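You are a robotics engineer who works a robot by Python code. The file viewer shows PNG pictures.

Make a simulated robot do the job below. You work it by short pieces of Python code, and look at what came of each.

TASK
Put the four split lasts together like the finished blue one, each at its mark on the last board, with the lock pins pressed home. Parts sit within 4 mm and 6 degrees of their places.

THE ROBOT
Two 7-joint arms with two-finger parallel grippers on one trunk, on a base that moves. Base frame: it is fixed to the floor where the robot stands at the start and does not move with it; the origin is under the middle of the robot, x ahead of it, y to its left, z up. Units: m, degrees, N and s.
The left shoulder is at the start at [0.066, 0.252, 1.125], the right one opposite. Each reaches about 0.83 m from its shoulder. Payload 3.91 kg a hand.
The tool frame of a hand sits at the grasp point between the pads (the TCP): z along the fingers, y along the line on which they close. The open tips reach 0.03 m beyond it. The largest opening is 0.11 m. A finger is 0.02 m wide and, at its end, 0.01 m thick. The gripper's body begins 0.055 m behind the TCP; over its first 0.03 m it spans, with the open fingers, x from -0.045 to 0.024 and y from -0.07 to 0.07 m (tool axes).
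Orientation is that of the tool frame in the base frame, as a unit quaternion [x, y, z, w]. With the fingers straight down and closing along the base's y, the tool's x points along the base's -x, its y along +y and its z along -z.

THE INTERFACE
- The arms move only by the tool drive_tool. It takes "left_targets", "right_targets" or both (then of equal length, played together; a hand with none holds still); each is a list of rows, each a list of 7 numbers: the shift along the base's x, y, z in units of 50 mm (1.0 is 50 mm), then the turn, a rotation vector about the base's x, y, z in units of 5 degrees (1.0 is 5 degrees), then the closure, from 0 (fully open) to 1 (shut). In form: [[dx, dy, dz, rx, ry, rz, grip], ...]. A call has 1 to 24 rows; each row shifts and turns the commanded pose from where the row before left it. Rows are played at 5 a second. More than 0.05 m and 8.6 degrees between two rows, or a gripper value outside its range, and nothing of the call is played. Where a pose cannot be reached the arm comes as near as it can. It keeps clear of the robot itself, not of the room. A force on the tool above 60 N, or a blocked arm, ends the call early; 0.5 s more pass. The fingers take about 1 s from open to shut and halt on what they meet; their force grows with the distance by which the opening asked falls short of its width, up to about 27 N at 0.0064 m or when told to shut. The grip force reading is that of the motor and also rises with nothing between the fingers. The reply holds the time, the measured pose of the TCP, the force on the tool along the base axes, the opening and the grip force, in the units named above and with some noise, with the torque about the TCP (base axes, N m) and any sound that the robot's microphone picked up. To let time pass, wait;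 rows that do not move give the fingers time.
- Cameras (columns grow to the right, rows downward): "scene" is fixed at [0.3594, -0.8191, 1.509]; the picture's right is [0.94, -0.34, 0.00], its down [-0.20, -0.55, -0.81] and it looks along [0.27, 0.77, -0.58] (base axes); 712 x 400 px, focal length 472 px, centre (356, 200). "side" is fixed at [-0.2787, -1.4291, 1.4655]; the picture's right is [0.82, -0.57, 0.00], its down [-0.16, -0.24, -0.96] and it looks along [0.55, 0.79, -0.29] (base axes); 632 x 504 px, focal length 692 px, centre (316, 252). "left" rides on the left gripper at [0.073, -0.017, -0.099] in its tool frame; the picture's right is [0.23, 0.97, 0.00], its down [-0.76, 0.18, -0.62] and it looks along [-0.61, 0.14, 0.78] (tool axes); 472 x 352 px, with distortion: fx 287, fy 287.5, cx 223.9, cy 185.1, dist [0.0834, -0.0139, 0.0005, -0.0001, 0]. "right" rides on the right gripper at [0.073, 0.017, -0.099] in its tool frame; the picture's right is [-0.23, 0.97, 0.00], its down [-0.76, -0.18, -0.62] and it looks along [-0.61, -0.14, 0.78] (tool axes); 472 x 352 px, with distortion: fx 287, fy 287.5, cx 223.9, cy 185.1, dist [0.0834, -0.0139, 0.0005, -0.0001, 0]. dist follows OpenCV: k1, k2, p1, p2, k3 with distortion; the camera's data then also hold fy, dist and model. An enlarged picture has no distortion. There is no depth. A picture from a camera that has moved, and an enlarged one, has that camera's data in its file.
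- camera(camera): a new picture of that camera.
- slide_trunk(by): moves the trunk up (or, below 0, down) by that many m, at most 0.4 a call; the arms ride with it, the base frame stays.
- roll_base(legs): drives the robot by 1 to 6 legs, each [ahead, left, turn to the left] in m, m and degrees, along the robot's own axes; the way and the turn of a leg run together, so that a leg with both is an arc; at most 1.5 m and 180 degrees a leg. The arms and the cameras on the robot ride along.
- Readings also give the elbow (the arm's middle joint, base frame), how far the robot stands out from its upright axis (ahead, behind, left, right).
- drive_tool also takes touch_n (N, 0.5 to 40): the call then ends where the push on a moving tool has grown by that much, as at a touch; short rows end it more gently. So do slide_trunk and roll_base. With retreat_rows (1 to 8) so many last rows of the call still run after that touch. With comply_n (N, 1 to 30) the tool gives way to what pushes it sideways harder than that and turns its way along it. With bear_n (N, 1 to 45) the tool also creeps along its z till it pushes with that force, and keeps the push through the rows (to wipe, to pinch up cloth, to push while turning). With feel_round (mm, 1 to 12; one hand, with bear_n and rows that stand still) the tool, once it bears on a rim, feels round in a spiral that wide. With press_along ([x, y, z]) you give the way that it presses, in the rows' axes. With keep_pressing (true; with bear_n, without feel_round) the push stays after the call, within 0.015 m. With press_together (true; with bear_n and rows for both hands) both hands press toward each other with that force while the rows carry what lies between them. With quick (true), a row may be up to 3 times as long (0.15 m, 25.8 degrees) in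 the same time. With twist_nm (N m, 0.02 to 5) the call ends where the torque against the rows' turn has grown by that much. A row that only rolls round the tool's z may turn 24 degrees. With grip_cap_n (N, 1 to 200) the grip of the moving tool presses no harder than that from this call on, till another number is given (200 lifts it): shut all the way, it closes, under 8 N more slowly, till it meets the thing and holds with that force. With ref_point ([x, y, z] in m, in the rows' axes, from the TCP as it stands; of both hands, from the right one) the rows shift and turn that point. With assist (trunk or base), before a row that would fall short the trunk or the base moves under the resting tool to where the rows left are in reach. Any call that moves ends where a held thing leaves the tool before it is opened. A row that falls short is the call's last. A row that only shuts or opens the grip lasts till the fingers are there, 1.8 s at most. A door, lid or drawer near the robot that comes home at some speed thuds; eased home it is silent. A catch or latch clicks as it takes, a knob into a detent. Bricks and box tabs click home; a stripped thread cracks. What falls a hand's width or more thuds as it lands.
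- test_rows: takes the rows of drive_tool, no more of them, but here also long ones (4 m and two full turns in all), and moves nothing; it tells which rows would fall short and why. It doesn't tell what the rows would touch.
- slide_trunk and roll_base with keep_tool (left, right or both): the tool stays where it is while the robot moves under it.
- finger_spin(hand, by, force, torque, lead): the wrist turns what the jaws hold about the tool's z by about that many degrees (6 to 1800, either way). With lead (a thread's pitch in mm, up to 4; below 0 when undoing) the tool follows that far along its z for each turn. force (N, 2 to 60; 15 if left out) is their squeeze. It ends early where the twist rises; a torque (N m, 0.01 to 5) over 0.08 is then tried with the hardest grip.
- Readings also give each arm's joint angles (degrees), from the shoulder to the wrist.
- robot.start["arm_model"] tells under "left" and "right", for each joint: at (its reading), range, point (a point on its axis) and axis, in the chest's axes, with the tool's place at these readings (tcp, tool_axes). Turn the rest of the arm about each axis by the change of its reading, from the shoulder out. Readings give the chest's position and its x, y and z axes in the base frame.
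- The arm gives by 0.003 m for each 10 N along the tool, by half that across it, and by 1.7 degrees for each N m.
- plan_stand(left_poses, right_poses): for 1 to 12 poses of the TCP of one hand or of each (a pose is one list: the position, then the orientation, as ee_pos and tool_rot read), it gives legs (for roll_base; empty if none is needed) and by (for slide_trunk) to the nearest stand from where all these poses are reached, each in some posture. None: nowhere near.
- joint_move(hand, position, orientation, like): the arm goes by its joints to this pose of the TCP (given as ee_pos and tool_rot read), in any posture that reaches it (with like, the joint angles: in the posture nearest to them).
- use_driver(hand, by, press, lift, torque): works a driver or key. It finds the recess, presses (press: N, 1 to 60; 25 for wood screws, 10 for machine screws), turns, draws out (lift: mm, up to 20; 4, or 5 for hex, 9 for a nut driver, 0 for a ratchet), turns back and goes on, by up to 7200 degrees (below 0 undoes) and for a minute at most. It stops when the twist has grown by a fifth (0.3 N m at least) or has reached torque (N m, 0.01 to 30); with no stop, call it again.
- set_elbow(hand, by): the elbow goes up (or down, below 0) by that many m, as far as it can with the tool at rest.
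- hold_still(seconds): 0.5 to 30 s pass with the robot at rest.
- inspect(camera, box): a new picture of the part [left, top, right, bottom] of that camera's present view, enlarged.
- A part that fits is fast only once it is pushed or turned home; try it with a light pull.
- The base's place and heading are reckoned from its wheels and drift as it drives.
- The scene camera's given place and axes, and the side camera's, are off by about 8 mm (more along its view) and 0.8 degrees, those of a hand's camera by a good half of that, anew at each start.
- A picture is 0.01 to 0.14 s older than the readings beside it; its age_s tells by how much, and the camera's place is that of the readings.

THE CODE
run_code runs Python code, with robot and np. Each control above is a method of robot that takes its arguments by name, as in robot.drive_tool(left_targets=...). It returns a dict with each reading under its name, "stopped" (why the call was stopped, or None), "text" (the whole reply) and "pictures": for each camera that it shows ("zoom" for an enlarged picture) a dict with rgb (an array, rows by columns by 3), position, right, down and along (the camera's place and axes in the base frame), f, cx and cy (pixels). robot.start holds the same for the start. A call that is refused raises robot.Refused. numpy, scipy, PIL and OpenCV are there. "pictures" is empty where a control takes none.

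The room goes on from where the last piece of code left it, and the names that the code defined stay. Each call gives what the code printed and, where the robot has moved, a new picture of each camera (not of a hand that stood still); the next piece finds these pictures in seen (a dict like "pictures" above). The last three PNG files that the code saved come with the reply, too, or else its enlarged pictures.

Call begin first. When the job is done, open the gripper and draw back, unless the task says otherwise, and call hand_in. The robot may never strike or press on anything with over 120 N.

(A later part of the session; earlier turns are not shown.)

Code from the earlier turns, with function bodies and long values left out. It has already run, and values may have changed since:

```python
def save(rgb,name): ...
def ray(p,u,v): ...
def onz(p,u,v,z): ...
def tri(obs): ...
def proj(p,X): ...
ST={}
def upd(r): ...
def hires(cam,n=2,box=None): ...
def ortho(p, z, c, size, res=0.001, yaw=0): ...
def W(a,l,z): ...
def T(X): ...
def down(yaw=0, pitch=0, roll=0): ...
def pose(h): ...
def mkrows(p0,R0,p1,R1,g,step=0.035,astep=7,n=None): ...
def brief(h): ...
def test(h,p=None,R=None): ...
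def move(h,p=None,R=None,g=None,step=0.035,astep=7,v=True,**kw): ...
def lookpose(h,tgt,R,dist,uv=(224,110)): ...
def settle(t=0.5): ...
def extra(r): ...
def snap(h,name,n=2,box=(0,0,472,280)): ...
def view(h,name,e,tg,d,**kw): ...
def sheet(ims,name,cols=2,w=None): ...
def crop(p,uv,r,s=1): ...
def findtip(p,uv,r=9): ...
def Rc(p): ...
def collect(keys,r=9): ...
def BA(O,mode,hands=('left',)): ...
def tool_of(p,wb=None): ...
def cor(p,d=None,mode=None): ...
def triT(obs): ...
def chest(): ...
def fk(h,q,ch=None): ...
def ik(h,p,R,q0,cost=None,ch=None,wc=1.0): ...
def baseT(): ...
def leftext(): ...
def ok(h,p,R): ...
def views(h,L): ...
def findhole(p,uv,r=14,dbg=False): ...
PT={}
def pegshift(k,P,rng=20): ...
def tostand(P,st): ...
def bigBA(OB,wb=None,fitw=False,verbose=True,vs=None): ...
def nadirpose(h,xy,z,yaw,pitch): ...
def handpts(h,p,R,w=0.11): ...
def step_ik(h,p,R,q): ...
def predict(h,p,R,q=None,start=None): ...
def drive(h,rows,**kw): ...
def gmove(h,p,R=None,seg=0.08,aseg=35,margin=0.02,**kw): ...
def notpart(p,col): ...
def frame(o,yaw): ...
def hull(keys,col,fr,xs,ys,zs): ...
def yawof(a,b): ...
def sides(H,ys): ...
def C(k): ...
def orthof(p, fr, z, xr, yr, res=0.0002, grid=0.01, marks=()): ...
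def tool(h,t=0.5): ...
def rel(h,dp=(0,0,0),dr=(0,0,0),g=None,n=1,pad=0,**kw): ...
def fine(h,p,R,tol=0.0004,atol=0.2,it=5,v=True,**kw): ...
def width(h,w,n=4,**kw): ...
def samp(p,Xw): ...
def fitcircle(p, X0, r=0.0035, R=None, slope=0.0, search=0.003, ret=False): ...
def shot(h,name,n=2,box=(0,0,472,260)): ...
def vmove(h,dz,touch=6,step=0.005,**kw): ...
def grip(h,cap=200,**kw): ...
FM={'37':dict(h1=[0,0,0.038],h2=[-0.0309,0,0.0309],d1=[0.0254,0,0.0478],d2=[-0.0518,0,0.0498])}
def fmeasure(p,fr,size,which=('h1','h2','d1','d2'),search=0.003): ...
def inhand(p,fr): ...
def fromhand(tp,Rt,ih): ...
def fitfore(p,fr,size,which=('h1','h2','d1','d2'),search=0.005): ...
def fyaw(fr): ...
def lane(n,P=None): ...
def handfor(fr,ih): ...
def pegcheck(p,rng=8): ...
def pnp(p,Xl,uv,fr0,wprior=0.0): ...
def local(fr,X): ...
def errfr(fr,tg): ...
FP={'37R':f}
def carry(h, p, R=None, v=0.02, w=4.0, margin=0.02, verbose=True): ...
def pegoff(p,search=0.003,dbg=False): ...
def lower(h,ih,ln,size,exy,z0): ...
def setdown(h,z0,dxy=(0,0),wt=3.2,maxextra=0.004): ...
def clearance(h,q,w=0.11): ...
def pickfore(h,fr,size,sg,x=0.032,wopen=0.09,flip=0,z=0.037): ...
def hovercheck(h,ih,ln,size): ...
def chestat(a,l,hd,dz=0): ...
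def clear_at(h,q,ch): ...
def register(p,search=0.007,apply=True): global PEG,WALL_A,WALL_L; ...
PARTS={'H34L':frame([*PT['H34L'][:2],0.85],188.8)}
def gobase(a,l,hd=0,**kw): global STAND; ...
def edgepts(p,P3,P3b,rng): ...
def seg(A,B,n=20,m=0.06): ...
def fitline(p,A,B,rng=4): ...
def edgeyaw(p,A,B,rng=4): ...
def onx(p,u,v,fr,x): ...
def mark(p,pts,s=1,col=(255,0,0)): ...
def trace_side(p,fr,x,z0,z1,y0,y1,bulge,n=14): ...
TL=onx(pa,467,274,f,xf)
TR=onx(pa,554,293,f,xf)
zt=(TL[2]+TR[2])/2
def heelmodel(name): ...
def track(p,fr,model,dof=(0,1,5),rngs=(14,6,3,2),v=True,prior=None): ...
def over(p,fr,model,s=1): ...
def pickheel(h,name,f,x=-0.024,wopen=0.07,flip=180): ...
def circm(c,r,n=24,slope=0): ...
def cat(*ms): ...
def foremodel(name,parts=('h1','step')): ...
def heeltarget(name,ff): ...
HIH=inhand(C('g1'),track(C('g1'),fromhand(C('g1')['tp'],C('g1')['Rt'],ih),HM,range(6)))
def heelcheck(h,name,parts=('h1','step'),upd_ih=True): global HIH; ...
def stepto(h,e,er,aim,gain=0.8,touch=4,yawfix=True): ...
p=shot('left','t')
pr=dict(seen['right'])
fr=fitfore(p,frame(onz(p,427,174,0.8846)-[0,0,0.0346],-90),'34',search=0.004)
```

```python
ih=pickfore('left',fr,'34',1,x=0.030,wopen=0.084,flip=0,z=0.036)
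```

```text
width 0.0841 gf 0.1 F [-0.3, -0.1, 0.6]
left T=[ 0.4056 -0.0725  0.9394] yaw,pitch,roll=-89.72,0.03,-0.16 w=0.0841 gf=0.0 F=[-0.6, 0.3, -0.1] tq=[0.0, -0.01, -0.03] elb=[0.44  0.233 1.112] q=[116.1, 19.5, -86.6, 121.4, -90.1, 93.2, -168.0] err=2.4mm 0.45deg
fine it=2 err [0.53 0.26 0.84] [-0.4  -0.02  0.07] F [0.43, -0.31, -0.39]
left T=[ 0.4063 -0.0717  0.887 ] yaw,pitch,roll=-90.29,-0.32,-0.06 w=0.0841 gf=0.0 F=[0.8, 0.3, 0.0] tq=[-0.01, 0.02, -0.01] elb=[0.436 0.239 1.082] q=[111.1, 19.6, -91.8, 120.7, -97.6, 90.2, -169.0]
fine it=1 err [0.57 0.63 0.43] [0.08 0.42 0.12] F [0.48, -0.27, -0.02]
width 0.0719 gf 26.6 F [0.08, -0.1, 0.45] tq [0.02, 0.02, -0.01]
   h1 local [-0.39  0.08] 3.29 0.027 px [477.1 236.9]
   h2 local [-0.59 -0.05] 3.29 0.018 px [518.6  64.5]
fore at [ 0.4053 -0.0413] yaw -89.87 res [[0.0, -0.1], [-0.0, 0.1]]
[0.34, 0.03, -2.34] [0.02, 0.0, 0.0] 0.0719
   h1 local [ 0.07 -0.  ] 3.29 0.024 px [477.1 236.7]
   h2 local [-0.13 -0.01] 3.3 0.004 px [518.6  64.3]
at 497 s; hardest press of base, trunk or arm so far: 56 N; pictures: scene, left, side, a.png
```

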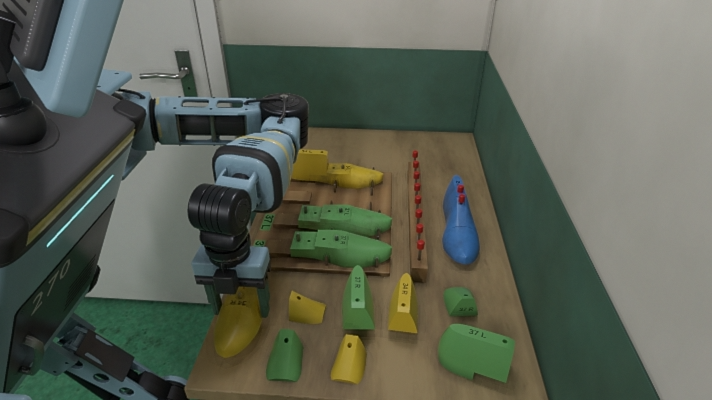

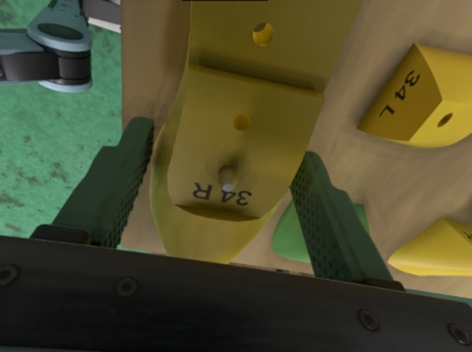

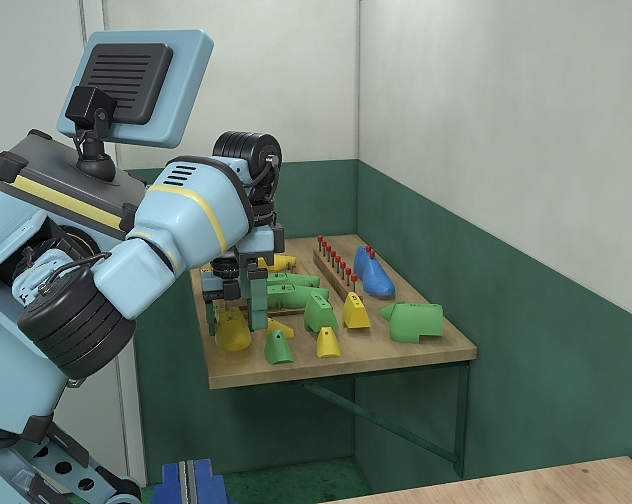

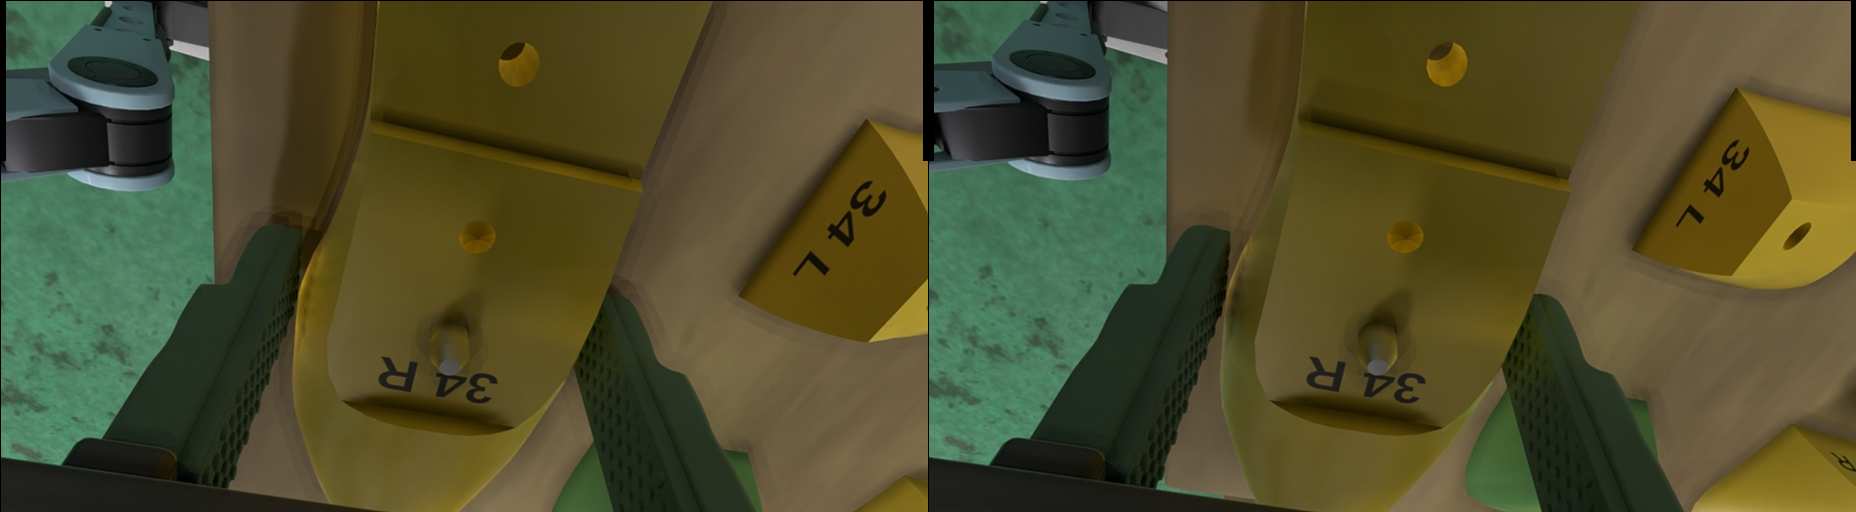

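```python
FW=('h1','h2')
p,R=pose('left');carry('left',p+[0,0,0.085])
carry('left',W(0.46,0.05,0.995),down(-40))
pt,Rt=handfor(lane('34R'),ih)
carry('left',pt+[0,0,0.095],Rt)
carry('left',pt+[0,0,0.035],Rt);fine('left',pt+[0,0,0.035],Rt,tol=0.0008,it=1)
p,exy,e=hovercheck('left',ih,'34R','34');save(p['rgb'],'a.png')
if np.abs(exy).max()<2.5:
    p,exy,e=lower('left',ih,'34R','34',exy,e[0][2]/1000);save(p['rgb'],'b.png')
```

```text
left T=[ 0.406  -0.0726  0.9962] yaw,pitch,roll=-90.29,0.06,0.51 w=0.0719 gf=26.6 F=[0.1, 0.4, -2.3] tq=[0.0, 0.03, -0.02] elb=[0.441 0.233 1.145] q=[121.1, 19.0, -81.0, 120.3, -82.9, 97.1, -168.3] err=1.4
left T=[0.4598 0.0501 0.9945] yaw,pitch,roll=-39.96,0.37,-0.18 w=0.0719 gf=26.3 F=[0.8, -0.2, -2.4] tq=[0.01, -0.03, -0.01] elb=[0.387 0.347 1.138] q=[121.2, 40.8, -81.5, 121.8, -82.5, 97.4, -138.3] err=0.6
left T=[0.548  0.2992 0.9919] yaw,pitch,roll=-0.18,-0.25,0.65 w=0.0719 gf=27.4 F=[0.2, 0.2, -3.7] tq=[0.01, 0.02, -0.01] elb=[0.279 0.443 1.129] q=[119.3, 65.5, -81.4, 99.2, -88.3, 100.0, -146.3] err=3.4
left T=[0.5442 0.3025 0.9329] yaw,pitch,roll=-0.54,0.07,0.25 w=0.0719 gf=26.8 F=[-0.1, -0.2, -3.1] tq=[0.0, -0.03, -0.03] elb=[0.272 0.447 1.116] q=[114.8, 67.2, -85.7, 100.9, -91.2, 91.6, -146.9] err=1.7
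fine it=1 err [-0.42  0.03 -0.03] [ 0.21 -0.04  0.08] F [-0.09, -0.14, -2.06]
   h1 local [-0.09 -0.09] 3.22 0.019 px [476.8 235.8]
   h2 local [-0.25 -0.11] 3.21 0.032 px [518.2  63.4]
pegs [3, 4, 6, 10, 14] off [ 1.52 -0.37] err (array([ 0.4 , -0.12, 35.05]), array([-0.21,  0.04, -0.08])) true xy [-1.12  0.25] F [-0.02, 0.04, -2.7] 0.0719
   h1 local [-0.12 -0.09] 3.23 0.02 px [476.9 235.7]
   h2 local [-0.28 -0.19] 3.14 0.069 px [517.8  63.1]
pegs [3, 4, 6, 12, 14] off [ 1.15 -0.51] err (array([ 0.26, -0.57, 18.57]), array([-0.16,  0.04, -0.1 ])) true xy [-0.89 -0.06] F [-0.41, 0.07, -2.52] 0.0719
   h1 local [-0.15 -0.08] 3.23 0.031 px [477.  235.5]
   h2 local [-0.39 -0.32] 2.99 0.07 px [517.2  62.2]
pegs [3, 4, 5, 6, 12] off [ 1.63 -0.97] err (array([ 1.51, -0.65,  7.76]), array([-0.19,  0.1 , -0.05])) true xy [-0.12  0.32] F [-0.2, -0.01, -2.6] 0.0719
at 515 s; hardest press of base, trunk or arm so far: 56 N; pictures: scene, left, side, a.png, b.png
```

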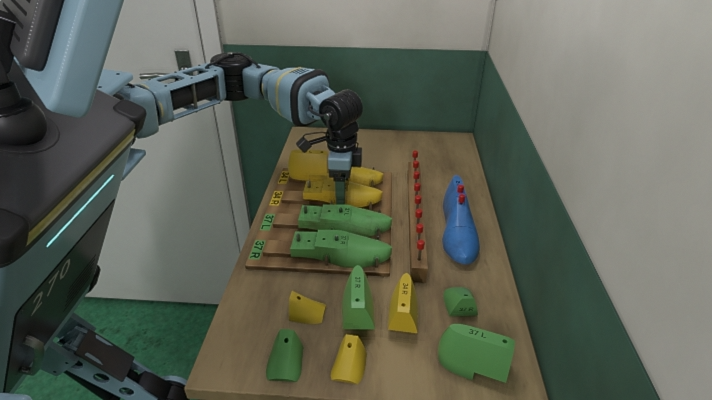

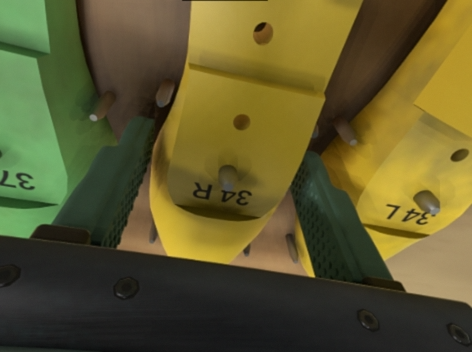

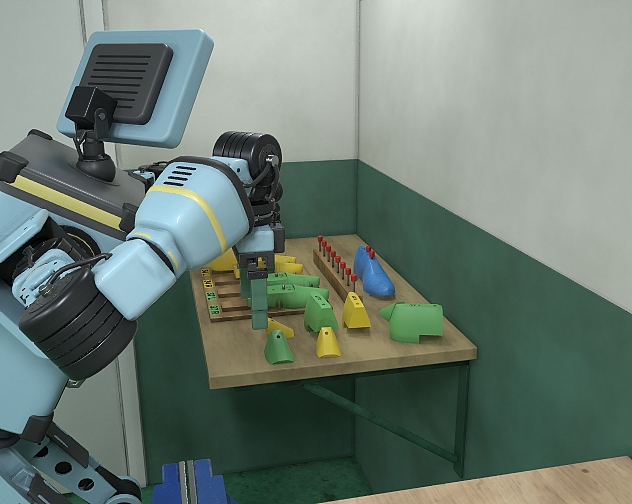

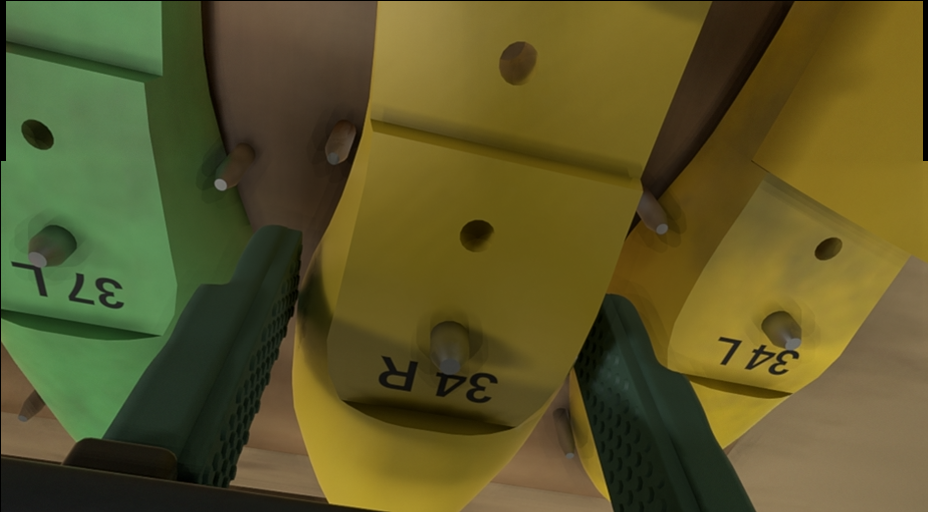

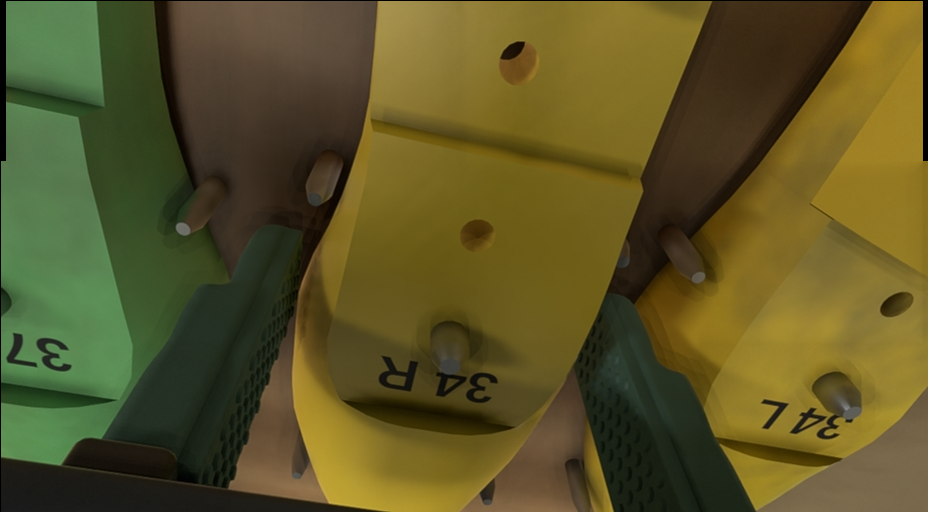

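```python
setdown('left',e[0][2]/1000,(0.0,-0.0002),wt=2.6,maxextra=0.006)
p,exy,e=hovercheck('left',ih,'34R','34')
assert ST['left_mean force'][2]>-1.5
width('left',0.078,n=4)
vmove('left',0.07,touch=5,step=0.004)
width('left',0.11)
gmove('left',W(0.51,0.27,1.03),down(0,-15))
p=shot('left','t');register(p)
for n,wh in(('34R',('h1','h2','d1','d2')),('37L',('h1','h2','d1','d2')),('34L',('h1','d1'))): FP[n]=fitfore(p,lane(n),n[:2],wh,search=0.003);print(n,errfr(FP[n],lane(n)))
save(p['rgb'],'a.png')
```

```text
[0.5464 0.2999 0.8989] [0.17, 2.2, -1.76]
[0.547  0.2994 0.8972] [-0.3, 1.07, -1.92] [0.02, 0.02, 0.03]
[0.5469 0.2993 0.8968] [0.21, 0.69, 1.2] [0.11, -0.06, 0.07]
   h1 local [ 0.05 -0.03] 3.25 0.028 px [477.  236.6]
   h2 local [-0.19 -0.18] 3.1 0.066 px [517.7  63.7]
pegs [3, 4, 5, 6] off [ 1.81 -0.74] err (array([ 2.05, -1.58, -0.62]), array([-0.05,  0.01,  0.07])) true xy [ 0.24 -0.84] F [-0.2, 0.03, 1.79] 0.0719
width 0.0779 gf 0.0 F [-0.2, -0.6, 0.0]
left T=[0.5473 0.2983 0.9656] yaw,pitch,roll=-0.43,0.02,0.47 w=0.0779 gf=0.0 F=[-0.1, 0.7, -0.7] tq=[0.01, 0.02, -0.01] elb=[0.277 0.442 1.121] q=[116.7, 66.3, -82.3, 100.4, -89.8, 96.7, -146.4]
width 0.1102 gf 0.0 F [0.4, 0.0, 0.6]
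left T=[0.5096 0.2725 1.0326] yaw,pitch,roll=-0.00,-14.56,0.18 w=0.1102 gf=0.0 F=[-0.4, -0.4, 1.1] tq=[0.0, 0.01, 0.0] elb=[0.3   0.429 1.153] q=[126.0, 61.3, -85.1, 97.5, -75.1, 113.0, -140.2] err=3.6mm 0.48deg
register [1, 3, 4, 5, 6, 10, 11, 12, 13, 14, 15] t mm [ 1.41 -0.47] deg -0.043 res 0.24
   h1 local [-0.23 -0.73] 3.19 0.036 px [482.4 260.4]
   h2 local [-0.36 -0.72] 3.16 0.036 px [496.6 193.4]
   d1 local [-0.15 -0.73] 2.01 0.039 px [472.1 317.3]
   d2 local [-0.03 -0.65] 2.01 0.025 px [515.7 150.1]
fore at [0.5156 0.2992] yaw -0.1 res [[-0.04, -0.0], [-0.17, -0.03], [0.04, 0.01], [0.17, 0.02]]
34R (array([-0.19, -0.72,  0.  ]), array([ 0.  ,  0.  , -0.06]))
   h1 local [-0.69  0.48] 3.16 0.031 px [261.8 243.5]
   h2 local [-0.69  0.5 ] 3.17 0.022 px [273.  165.8]
   d1 local [-0.78  0.42] 2.01 0.039 px [250.6 308.4]
   d2 local [-0.68  0.76] 2.04 0.013 px [268.8 111.3]
fore at [0.5265 0.206 ] yaw -0.27 res [[0.02, -0.0], [0.02, -0.1], [-0.07, 0.03], [0.03, 0.08]]
37L (array([-0.71,  0.49,  0.  ]), array([ 0.  ,  0.  , -0.22]))
   h1 local [-0.47 -0.1 ] 3.14 0.046 px [681.8 301.1]
   d1 local [-2.7   2.01] 2.13 0.075 px [678.  351.5]
fore at [0.5144 0.394 ] yaw 5.69 res [[1.06, 0.11], [-1.06, -0.11]]
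34L (array([-1.53, -0.2 ,  0.  ]), array([0.  , 0.  , 5.73]))
at 527 s; hardest press of base, trunk or arm so far: 56 N; pictures: scene, left, side, a.png
```

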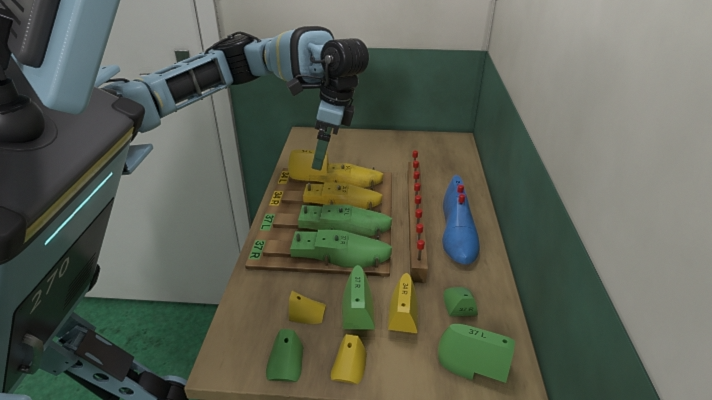

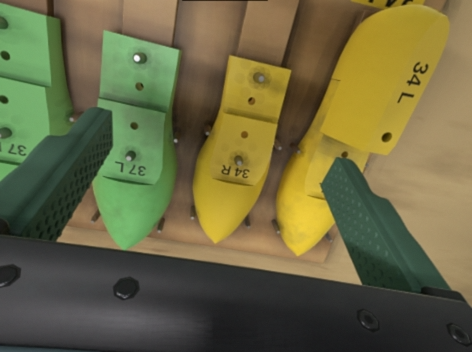

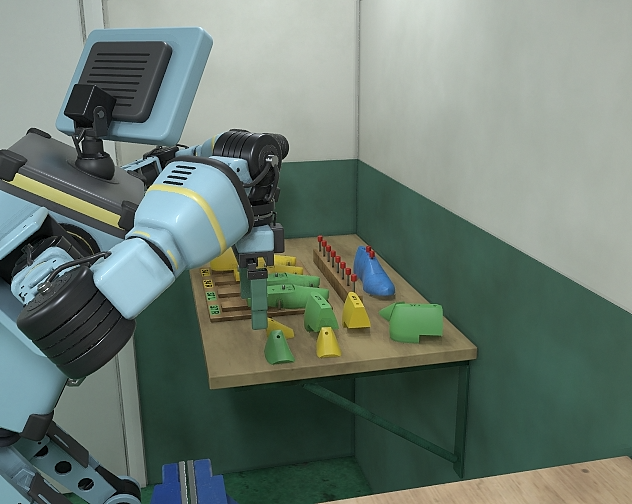

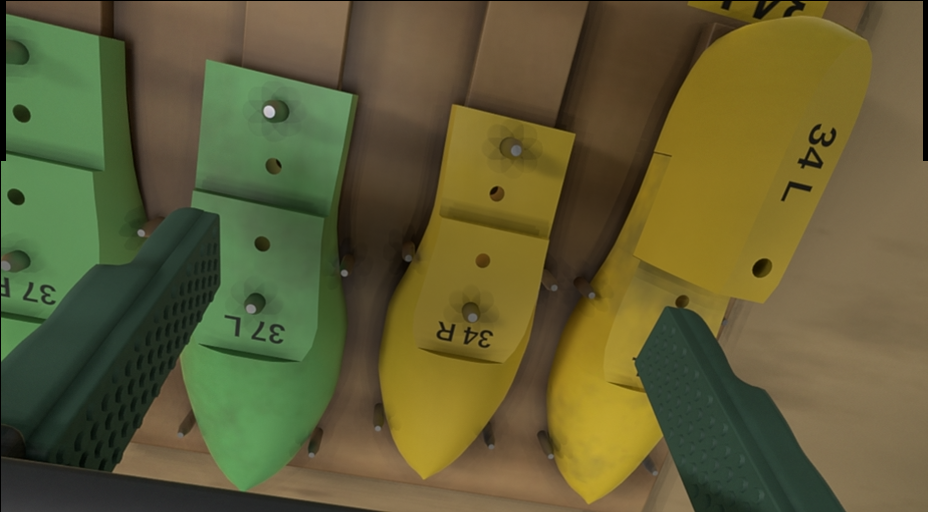

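```python
l=lane('34L');FP['34L']=(l[0]+W(-0.0004,-0.0001,0),l[1])
gobase(0.12,-0.10)
gmove('left',W(0.55,0.17,1.04),down(60,-5))
p=shot('left','t');register(p)
gmove('left',W(0.62,-0.07,1.03),down(90))
p=shot('left','t',2);save(p['rgb'],'a.png')
for n,yaw in(('37R',-90),('34R',-94)):
    HM=heelmodel(n);X=fitcircle(p,[*PT['H'+n][:2],0.85+0.0688*(1.1 if n[1]=='7' else 1)],0.0037,search=0.005);print(T(X),T(PT['H'+n]))
    f=track(p,frame([*X[:2],0.85],yaw),HM);track(p,f,HM,range(6));PARTS['H'+n]=f;print(fyaw(f))
save(mark(p,np.vstack([PARTS['H'+n][0]+PARTS['H'+n][1].apply(heelmodel(n)[0]) for n in('37R','34R')]),1.5),'a.png')
```

```text
base [ 0.1173 -0.0981 -0.2   ] stand 6 [0.569, 0.295, 0.598, 0.643]
left T=[0.5523 0.1716 1.0395] yaw,pitch,roll=60.01,-4.82,0.07 w=0.1102 gf=0.0 F=[0.8, 0.9, 0.3] tq=[0.01, -0.04, -0.01] elb=[0.375 0.427 1.176] q=[133.0, 59.5, -89.5, 116.5, -72.6, 96.4, -61.3] err=2.8mm 0.20deg
register [1, 2, 3, 9, 10, 11, 12, 13] t mm [0.06 1.46] deg 0.042 res 0.33
left T=[ 0.6191 -0.0693  1.0316] yaw,pitch,roll=89.71,0.44,-0.16 w=0.1102 gf=0.0 F=[0.0, -0.1, 0.4] tq=[-0.03, 0.0, 0.0] elb=[0.503 0.216 1.209] q=[134.5, 15.7, -94.0, 89.5, -74.6, 91.0, -16.7] err=2.0mm 0.55deg
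[ 0.6076 -0.0707  0.9257] [ 0.6078 -0.0702  0.9267]
track (array([ 0.24, -0.17,  0.  ]), array([0.  , 0.  , 3.49])) n 93 / 94 med 0.24 90% 0.85
track (array([-0.09, -0.31, -1.22]), array([-0.16, -0.37,  0.1 ])) n 93 / 94 med 0.14 90% 0.85
-86.5111097403688
[ 0.6841 -0.0692  0.9188] [ 0.6841 -0.069   0.9201]
track (array([ 0.28, -0.04,  0.  ]), array([ 0.  ,  0.  , -0.84])) n 94 / 94 med 0.24 90% 0.81
track (array([ 0.18, -0.16, -0.08]), array([-0.18, -0.33,  0.18])) n 94 / 94 med 0.11 90% 0.68
-94.8368878632489
at 537 s; hardest press of base, trunk or arm so far: 56 N; pictures: scene, right, left, side, a.png
```

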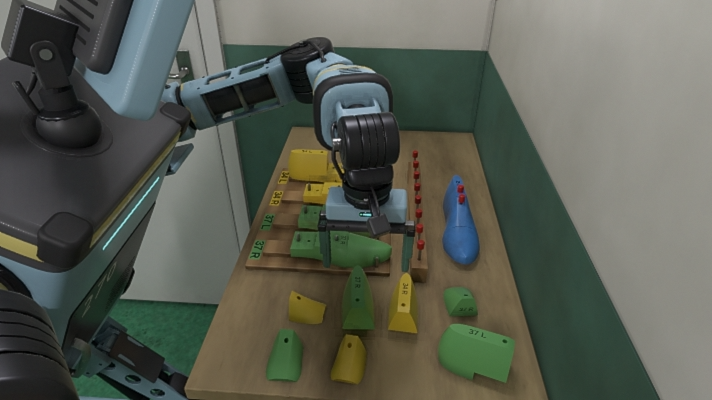

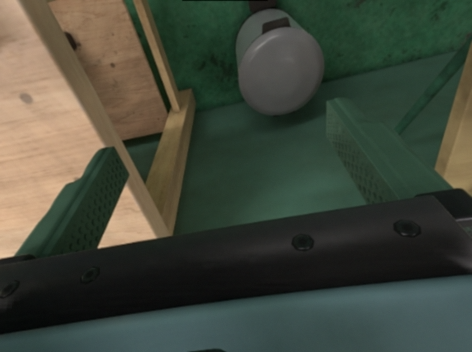

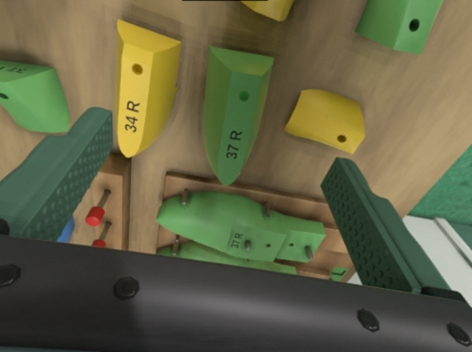

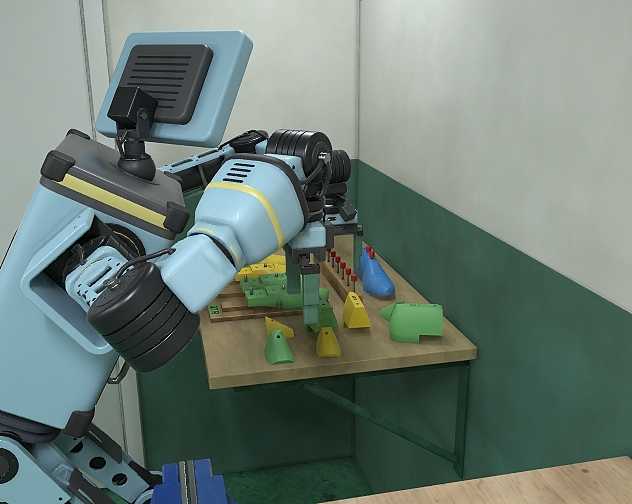

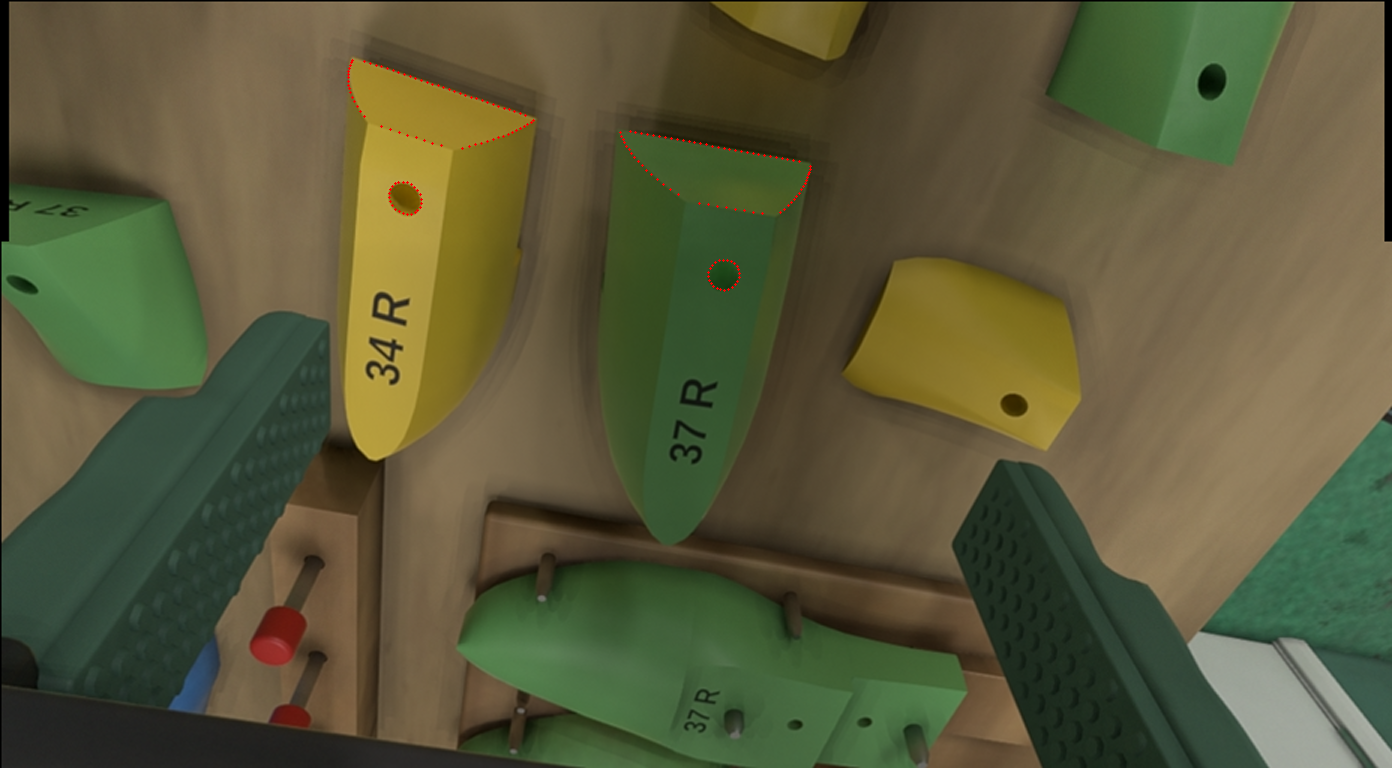

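```python
def SC(name): return 1/0.909 if name[:2]=='37' else 1.0
def heeltarget(name,ff): return ff[0]+ff[1].apply([FM[name[:2]]['h2'][0],0,0.010*SC(name)]),ff[1]
def pickheel(h,name,f,x=-0.024,wopen=0.07,flip=180):
    global HM,HIH
    s=SC(name);sg=1 if name[2]=='L' else -1;HM=heelmodel(name);gl=[x,-sg*0.0024*s,0.0182*s+0.003+0.03]
    pg=f[0]+f[1].apply(gl);Rg=down(fyaw(f)+flip)
    assert ok(h,pg,Rg)
    gmove(h,pg+[0,0,0.085],Rg,step=0.02);width(h,wopen,grip_cap_n=200);fine(h,pg+[0,0,0.085],Rg,tol=0.001,it=1)
    r=vmove(h,-0.055,touch=4)
    if r['stopped']: raise RuntimeError('touch')
    p=shot(h,'t');f=track(p,f,HM);f6=track(p,f,HM,range(6));pg=f[0]+f[1].apply(gl);Rg=down(fyaw(f)+flip)
    r=rel(h,pg-p['tp'],np.degrees((Rg*p['Rt'].inv()).as_rotvec()),n=8,touch_n=4)
    if r['stopped']: raise RuntimeError('touch')
    p0=shot(h,'g0');f=track(p0,f,HM);f06=track(p0,f,HM,range(6));print('tcp in part',local(f,p0['tp']),local(f06,p0['tp']))
    grip(h)
    p1=shot(h,'g1');f1=track(p1,f,HM);f16=track(p1,f1,HM,range(6))
    rel(h,(0,0,0.02),n=8);p2=shot(h,'g2');print(ST[h+'_mean force'],ST[h+'_torque'],ST[h+'_gripper_width'])
    f2=track(p2,fromhand(p2['tp'],p2['Rt'],inhand(p1,f16)),HM,range(6))
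    sheet([over(p1,f16,HM),over(p2,f2,HM)],'a.png')
    HIH=inhand(p2,f2)
pickheel('left','34R',PARTS['H34R'],wopen=0.062)
```

```text
left T=[ 0.6893 -0.0467  0.988 ] yaw,pitch,roll=84.82,-0.10,0.06 w=0.1102 gf=0.1 F=[0.7, 0.0, -0.8] tq=[-0.02, 0.0, -0.01] elb=[0.513 0.206 1.178] q=[128.6, 14.2, -96.1, 75.3, -79.4, 89.2, -34.6] err=2.2mm 0.36deg
width 0.0617 gf 0.0 F [0.0, 0.2, -0.2]
fine it=1 err [-0.97 -0.27  1.92] [-0.01 -0.04 -0.19] F [-0.38, 0.62, 0.19]
left T=[ 0.6884 -0.0453  0.9304] yaw,pitch,roll=85.23,-0.00,0.00 w=0.0617 gf=0.2 F=[-0.1, 0.0, 0.1] tq=[-0.01, 0.0, -0.03] elb=[0.514 0.208 1.152] q=[124.8, 14.5, -99.7, 76.8, -82.0, 83.7, -33.3]
track (array([ 0.25, -1.05,  0.  ]), array([ 0.  ,  0.  , -0.14])) n 94 / 94 med 0.38 90% 1.52
track (array([0.37, 0.34, 1.33]), array([-0.08, -0.01,  0.05])) n 93 / 94 med 0.13 90% 1.14
track (array([-0.24,  0.14,  0.  ]), array([0.  , 0.  , 0.08])) n 90 / 94 med 0.29 90% 1.25
track (array([ 0.16, -0.01,  0.26]), array([-0.16, -0.13,  0.1 ])) n 86 / 94 med 0.1 90% 0.82
tcp in part [-0.0245  0.0028  0.0499] [-0.0245  0.0027  0.0497]
width 0.0489 gf 26.8 F [-0.16, 0.16, 0.58] tq [0.0, 0.05, 0.0]
track (array([-0.83,  1.97,  0.  ]), array([ 0.  ,  0.  , -2.71])) n 89 / 94 med 0.25 90% 1.01
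track (array([0.13, 0.  , 0.25]), array([-0.12, -0.07,  0.09])) n 87 / 94 med 0.11 90% 0.91
[0.44, 0.2, -2.03] [-0.04, 0.02, -0.01] 0.0489
track (array([-0.01, -0.02, -0.03]), array([-0.01, -0.02,  0.01])) n 87 / 94 med 0.12 90% 0.96
at 553 s; hardest press of base, trunk or arm so far: 56 N; pictures: scene, left, side, a.png
```

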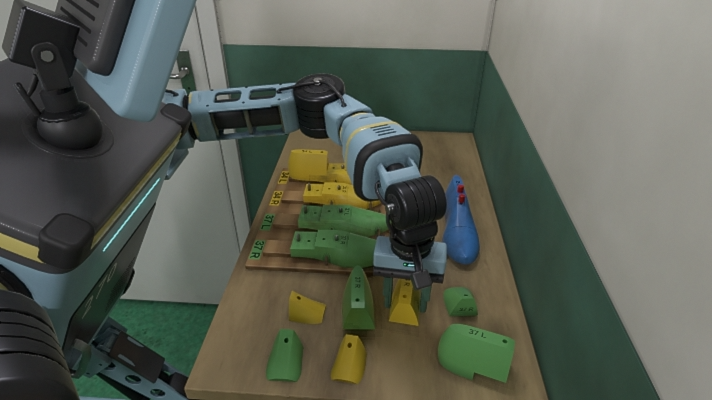

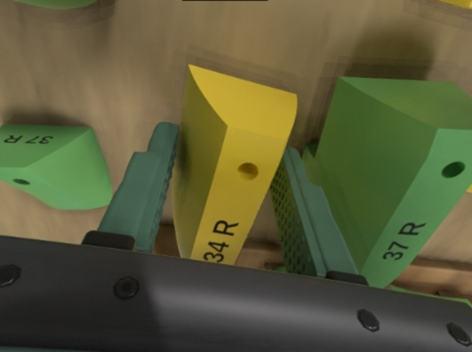

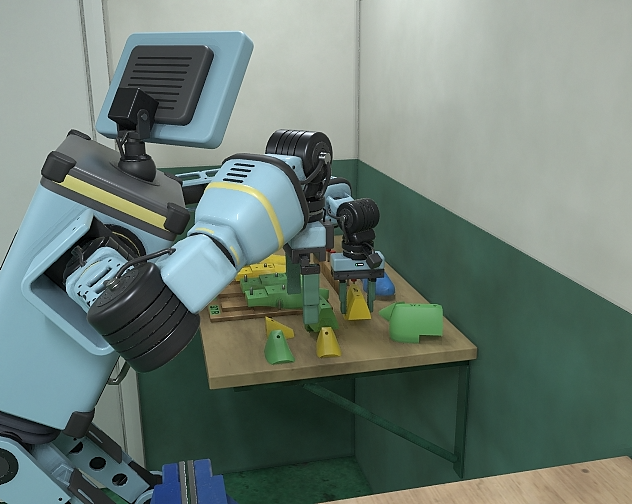

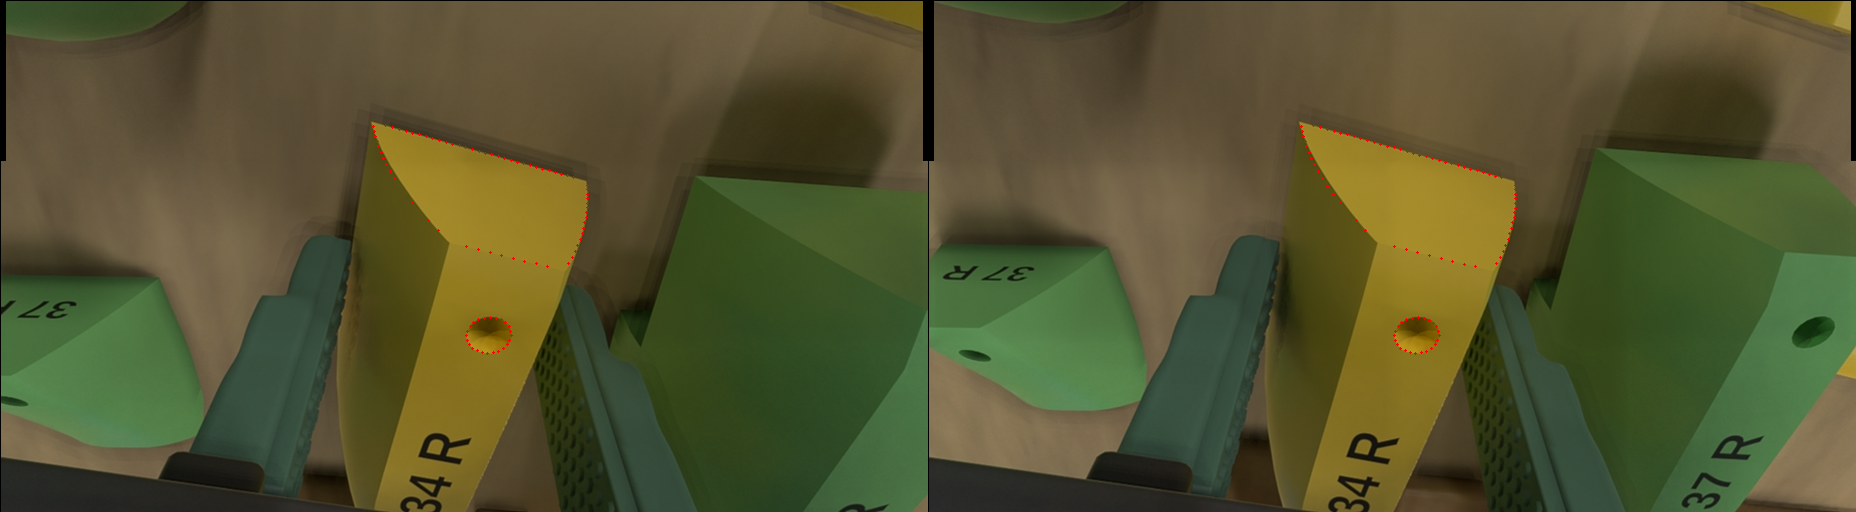

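```python
def hoverheel(h,name,via=None):
    p,R=pose(h);carry(h,np.array([p[0],p[1],1.005]))
    tg=heeltarget(name,FP[name]);pt,Rt=handfor(tg,HIH)
    if via: carry(h,W(*via[:2],1.005),down(via[2]))
    carry(h,np.array([pt[0],pt[1],1.005]),Rt)
    carry(h,pt+W(-0.001,0,0.03),Rt);fine(h,pt+W(-0.001,0,0.03),Rt,tol=0.001,it=1)
    return heelcheck(h,name)
def insertheel(h,name,e,er):
    s=SC(name)
    for aim in([-0.8,0,25],[-0.8,0,21.5],[-0.7,0,15],[-0.4,0,10]):
        if aim[2]==15:
            for k in range(3):
                if -1.7<e[0]<-0.1 and abs(e[1])<0.9 and abs(er[2])<0.4: break
                r=stepto(h,e,er,[-0.8,0,max(e[2]-0.5,20.5)]);im,e,er,fh,ff=heelcheck(h,name)
        r=stepto(h,e,er,aim)
        im,e,er,fh,ff=heelcheck(h,name);save(im,'a.png')
        if r['stopped'] or ST[h+'_mean force'][2]>0.5: return False,e,er
    r=stepto(h,e,er,[-0.3,0,4],gain=0.5)
    im,e,er,fh,ff=heelcheck(h,name);save(im,'a.png')
    if r['stopped']: return False,e,er
    r=rel(h,(0,0,-(e[2]+2.5)/1000),n=5,touch_n=6)
    im,e,er,fh,ff=heelcheck(h,name);save(im,'a.png')
    return True,e,er
im,e,er,fh,ff=hoverheel('left','34R',(0.58,0.12,130));save(im,'b.png')
if np.abs(e[:2]).max()<4: print(insertheel('left','34R',e,er))
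```

```text
left T=[ 0.6877 -0.0455  1.0059] yaw,pitch,roll=84.82,0.02,0.26 w=0.0489 gf=26.9 F=[-0.4, -0.6, -1.4] tq=[-0.02, 0.04, -0.01] elb=[0.511 0.205 1.184] q=[130.6, 14.3, -95.1, 75.1, -77.9, 91.1, -34.6] err=1.2
left T=[0.5803 0.1196 1.0062] yaw,pitch,roll=129.87,-0.14,-0.39 w=0.0489 gf=27.6 F=[-0.3, -0.3, -1.0] tq=[-0.03, -0.01, -0.02] elb=[0.421 0.384 1.191] q=[136.7, 48.4, -99.1, 113.7, -77.4, 89.5, 14.3] err=1.3
left T=[0.4634 0.302  1.0032] yaw,pitch,roll=-177.40,0.07,0.25 w=0.0464 gf=27.1 F=[-0.6, 0.6, -2.3] tq=[-0.02, -0.01, 0.0] elb=[0.223 0.488 1.131] q=[141.8, 88.6, -98.3, 130.8, -79.4, 101.0, 45.8] err=2.1
left T=[0.4615 0.3013 0.9529] yaw,pitch,roll=-177.40,0.07,0.25 w=0.0464 gf=27.1 F=[0.4, 0.8, -1.7] tq=[-0.02, -0.04, -0.01] elb=[0.217 0.487 1.121] q=[135.2, 90.3, -101.8, 132.6, -86.4, 93.7, 45.1] err=1.9
fine it=1 err [-1.8  -0.78  0.13] [-0.4  -0.06  0.16] F [-0.08, 0.02, -1.72]
track (array([ 0.34, -0.03,  0.  ]), array([0.  , 0.  , 0.06])) n 54 / 54 med 0.14 90% 0.5
slip (array([ 2.02,  0.43, -1.8 ]), array([ 0.46, -1.8 ,  0.13])) 
  ERR at dowel [ 1.87  1.4  27.43] rot [ 0.85 -1.74 -0.09] F [0.33, 0.07, -2.1] w 0.0464
track (array([-0.44,  0.11,  0.  ]), array([0., 0., 0.])) n 54 / 54 med 0.14 90% 0.4
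slip (array([ 2.24,  1.57, -2.06]), array([ 2.55, -2.59, -0.59])) 
  ERR at dowel [ 0.17  0.42 25.51] rot [ 2.93 -2.48 -0.8 ] F [-0.15, 0.1, -1.87] w 0.0464
track (array([ 0.25, -0.04,  0.  ]), array([ 0.,  0., -0.])) n 54 / 54 med 0.15 90% 0.53
slip (array([ 2.17,  2.47, -4.3 ]), array([ 4.17, -4.11, -1.22])) 
  ERR at dowel [-1.28  1.18 18.48] rot [ 4.64 -4.13 -0.96] F [-0.2, 0.33, -1.49] w 0.0464
track (array([-0.2 ,  0.21,  0.  ]), array([0.  , 0.  , 0.02])) n 54 / 54 med 0.16 90% 0.5
slip (array([ 2.29,  1.85, -2.93]), array([ 3.14, -3.38, -0.81])) 
  ERR at dowel [-0.64 -0.09 21.23] rot [ 3.54 -3.43  0.48] F [0.03, 0.2, -1.89] w 0.0464
track (array([ 0.32, -0.09,  0.  ]), array([0.  , 0.  , 0.01])) n 54 / 54 med 0.15 90% 0.63
slip (array([ 2.48,  1.44, -1.45]), array([ 2.49, -2.74, -0.57])) 
  ERR at dowel [-0.23 -0.28 22.31] rot [ 2.92 -2.86  0.19] F [-0.43, -0.07, -2.26] w 0.0464
track (array([-2.39, -0.33,  0.  ]), array([0.  , 0.  , 0.54])) n 54 / 54 med 0.12 90% 0.33
slip (array([13.49,  3.5 ,  6.86]), array([ 0.82, -7.59, -0.57])) 
  ERR at dowel [10.91  2.92 22.96] rot [ 1.15 -7.72 -0.38] F [0.42, -0.5, -1.84] w 0.0464
  >> stopped in row 8 (left hand): the force on the tool changed by as much as was asked; the commanded pose now lies on the row's line, as far along as the tool got ["stopped in row 8 (left hand): the force on the tool changed by as much as was asked; the commanded pose now lies on the row's line, as far along as the tool got"]
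track (array([-2.56,  2.14,  0.  ]), array([ 0.  ,  0.  , -6.54])) n 32 / 54 med 0.28 90% 1.35
slip (array([1.23, 0.08, 3.15]), array([-0.7 ,  1.44, -0.95])) 
  ERR at dowel [ -2.   -11.36  14.3 ] rot [-0.35  1.19  6.4 ] F [2.41, -0.66, -2.94] w 0.0464
(False, array([ -1.9993, -11.3588,  14.303 ]), array([-0.35,  1.19,  6.4 ]))
at 576 s; hardest press of base, trunk or arm so far: 56 N; pictures: scene, left, side, b.png, a.png
```

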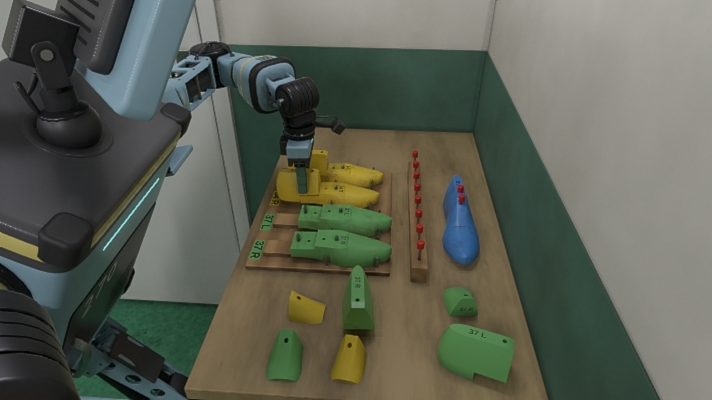

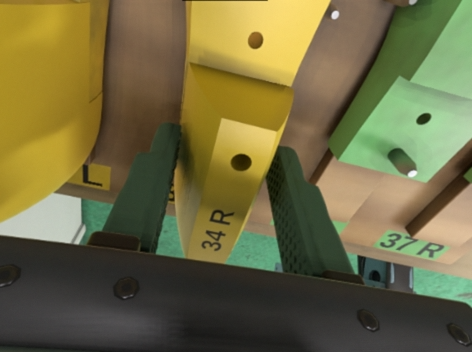

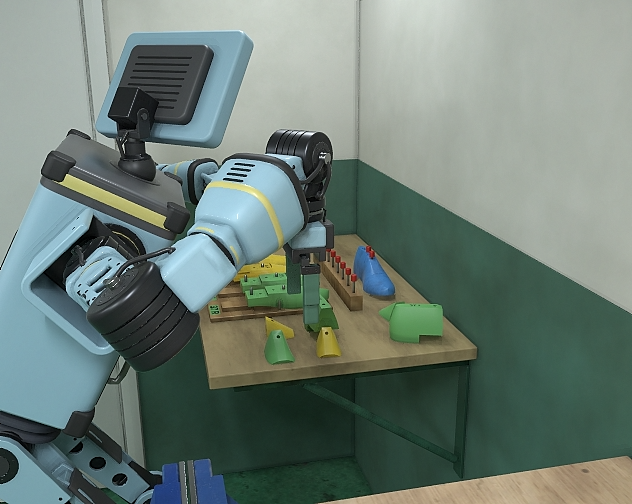

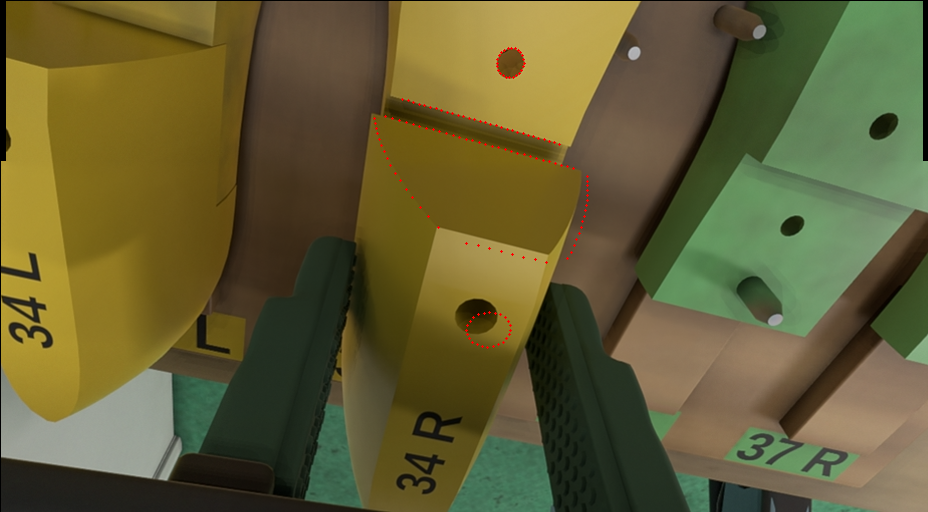

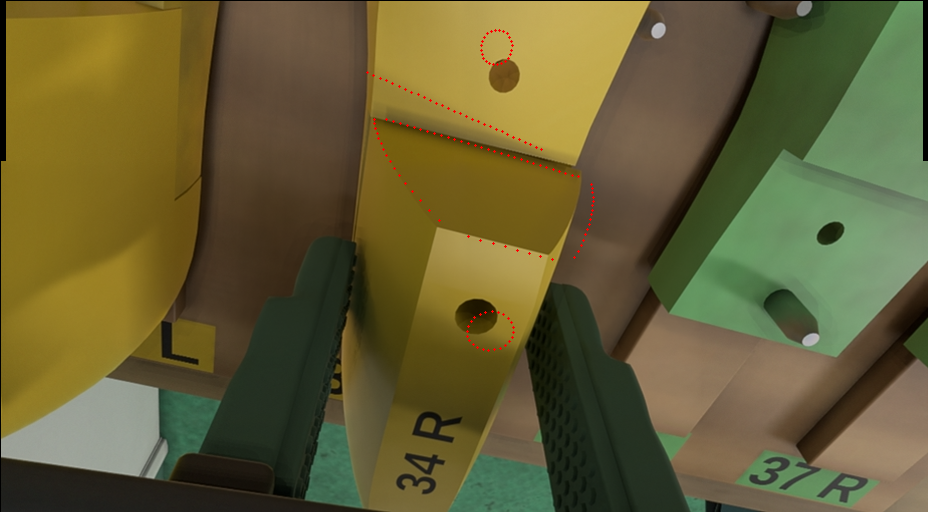

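```python
def heelcorners(name):
    s=SC(name);sg=1 if name[2]=='L' else -1;x=0.0134*s-0.0004
    return np.array([[x,0.0222*s*sg,0.0182*s],[x,-0.0273*s*sg,0.0182*s],[x,TL[1]*s*sg,zt*s],[x,TR[1]*s*sg,zt*s],[0,0,0.0688*s]])
p=shot('left','t')
Cn=heelcorners('34R')  # order: lateral bottom, medial bottom, lateral top, medial top, hole
fh=pnp(p,Cn,[(582,172),(373,115),(549,254),(437,227),(476,316)],fromhand(p['tp'],p['Rt'],HIH))
fh=track(p,fh,HM,range(6),rngs=(4,2,2))
X=fitcircle(p,onz(p,504,76,0.8966),0.0032);ff=track(p,(X-[0,0,0.0346],FP['34R'][1]),foremodel('34R'),rngs=(6,3,2))
D=pegoff(p);print(D,'fore vs lane',errfr(ff,lane('34R')),'heel vs target',errfr(fh,heeltarget('34R',ff)),ST['left_mean force'],ST['left_torque'])
save(mark(p,np.vstack([fh[0]+fh[1].apply(HM[0]),ff[0]+ff[1].apply(foremodel('34R')[0])]),1.5),'a.png')
save(robot.inspect(camera='scene',box=[265,150,384,217])['pictures']['zoom']['rgb'],'b.png')
```

```text
pnp shift mm [ 0.07 -0.71 -5.24] rot deg [-1.98 -0.3   0.93] res [0.2 0.2 0.4 1.1 1.2]
track (array([ 0.5 , -0.15, -0.58]), array([-0.22, -0.7 ,  1.65])) n 78 / 94 med 0.09 90% 1.07
track (array([0.08, 0.01, 0.  ]), array([0.  , 0.  , 2.88])) n 54 / 54 med 0.12 90% 0.46
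{4: array([ 0.13, -1.08])} fore vs lane (array([-7.25, -1.88,  0.  ]), array([0.  , 0.  , 2.81])) heel vs target (array([ 0.41, -1.98,  4.93]), array([-1.79, -1.2 ,  0.52])) [2.28, -1.04, -2.84] [0.02, -0.06, 0.02]
at 577 s; hardest press of base, trunk or arm so far: 56 N; pictures: scene, side, a.png, b.png
```

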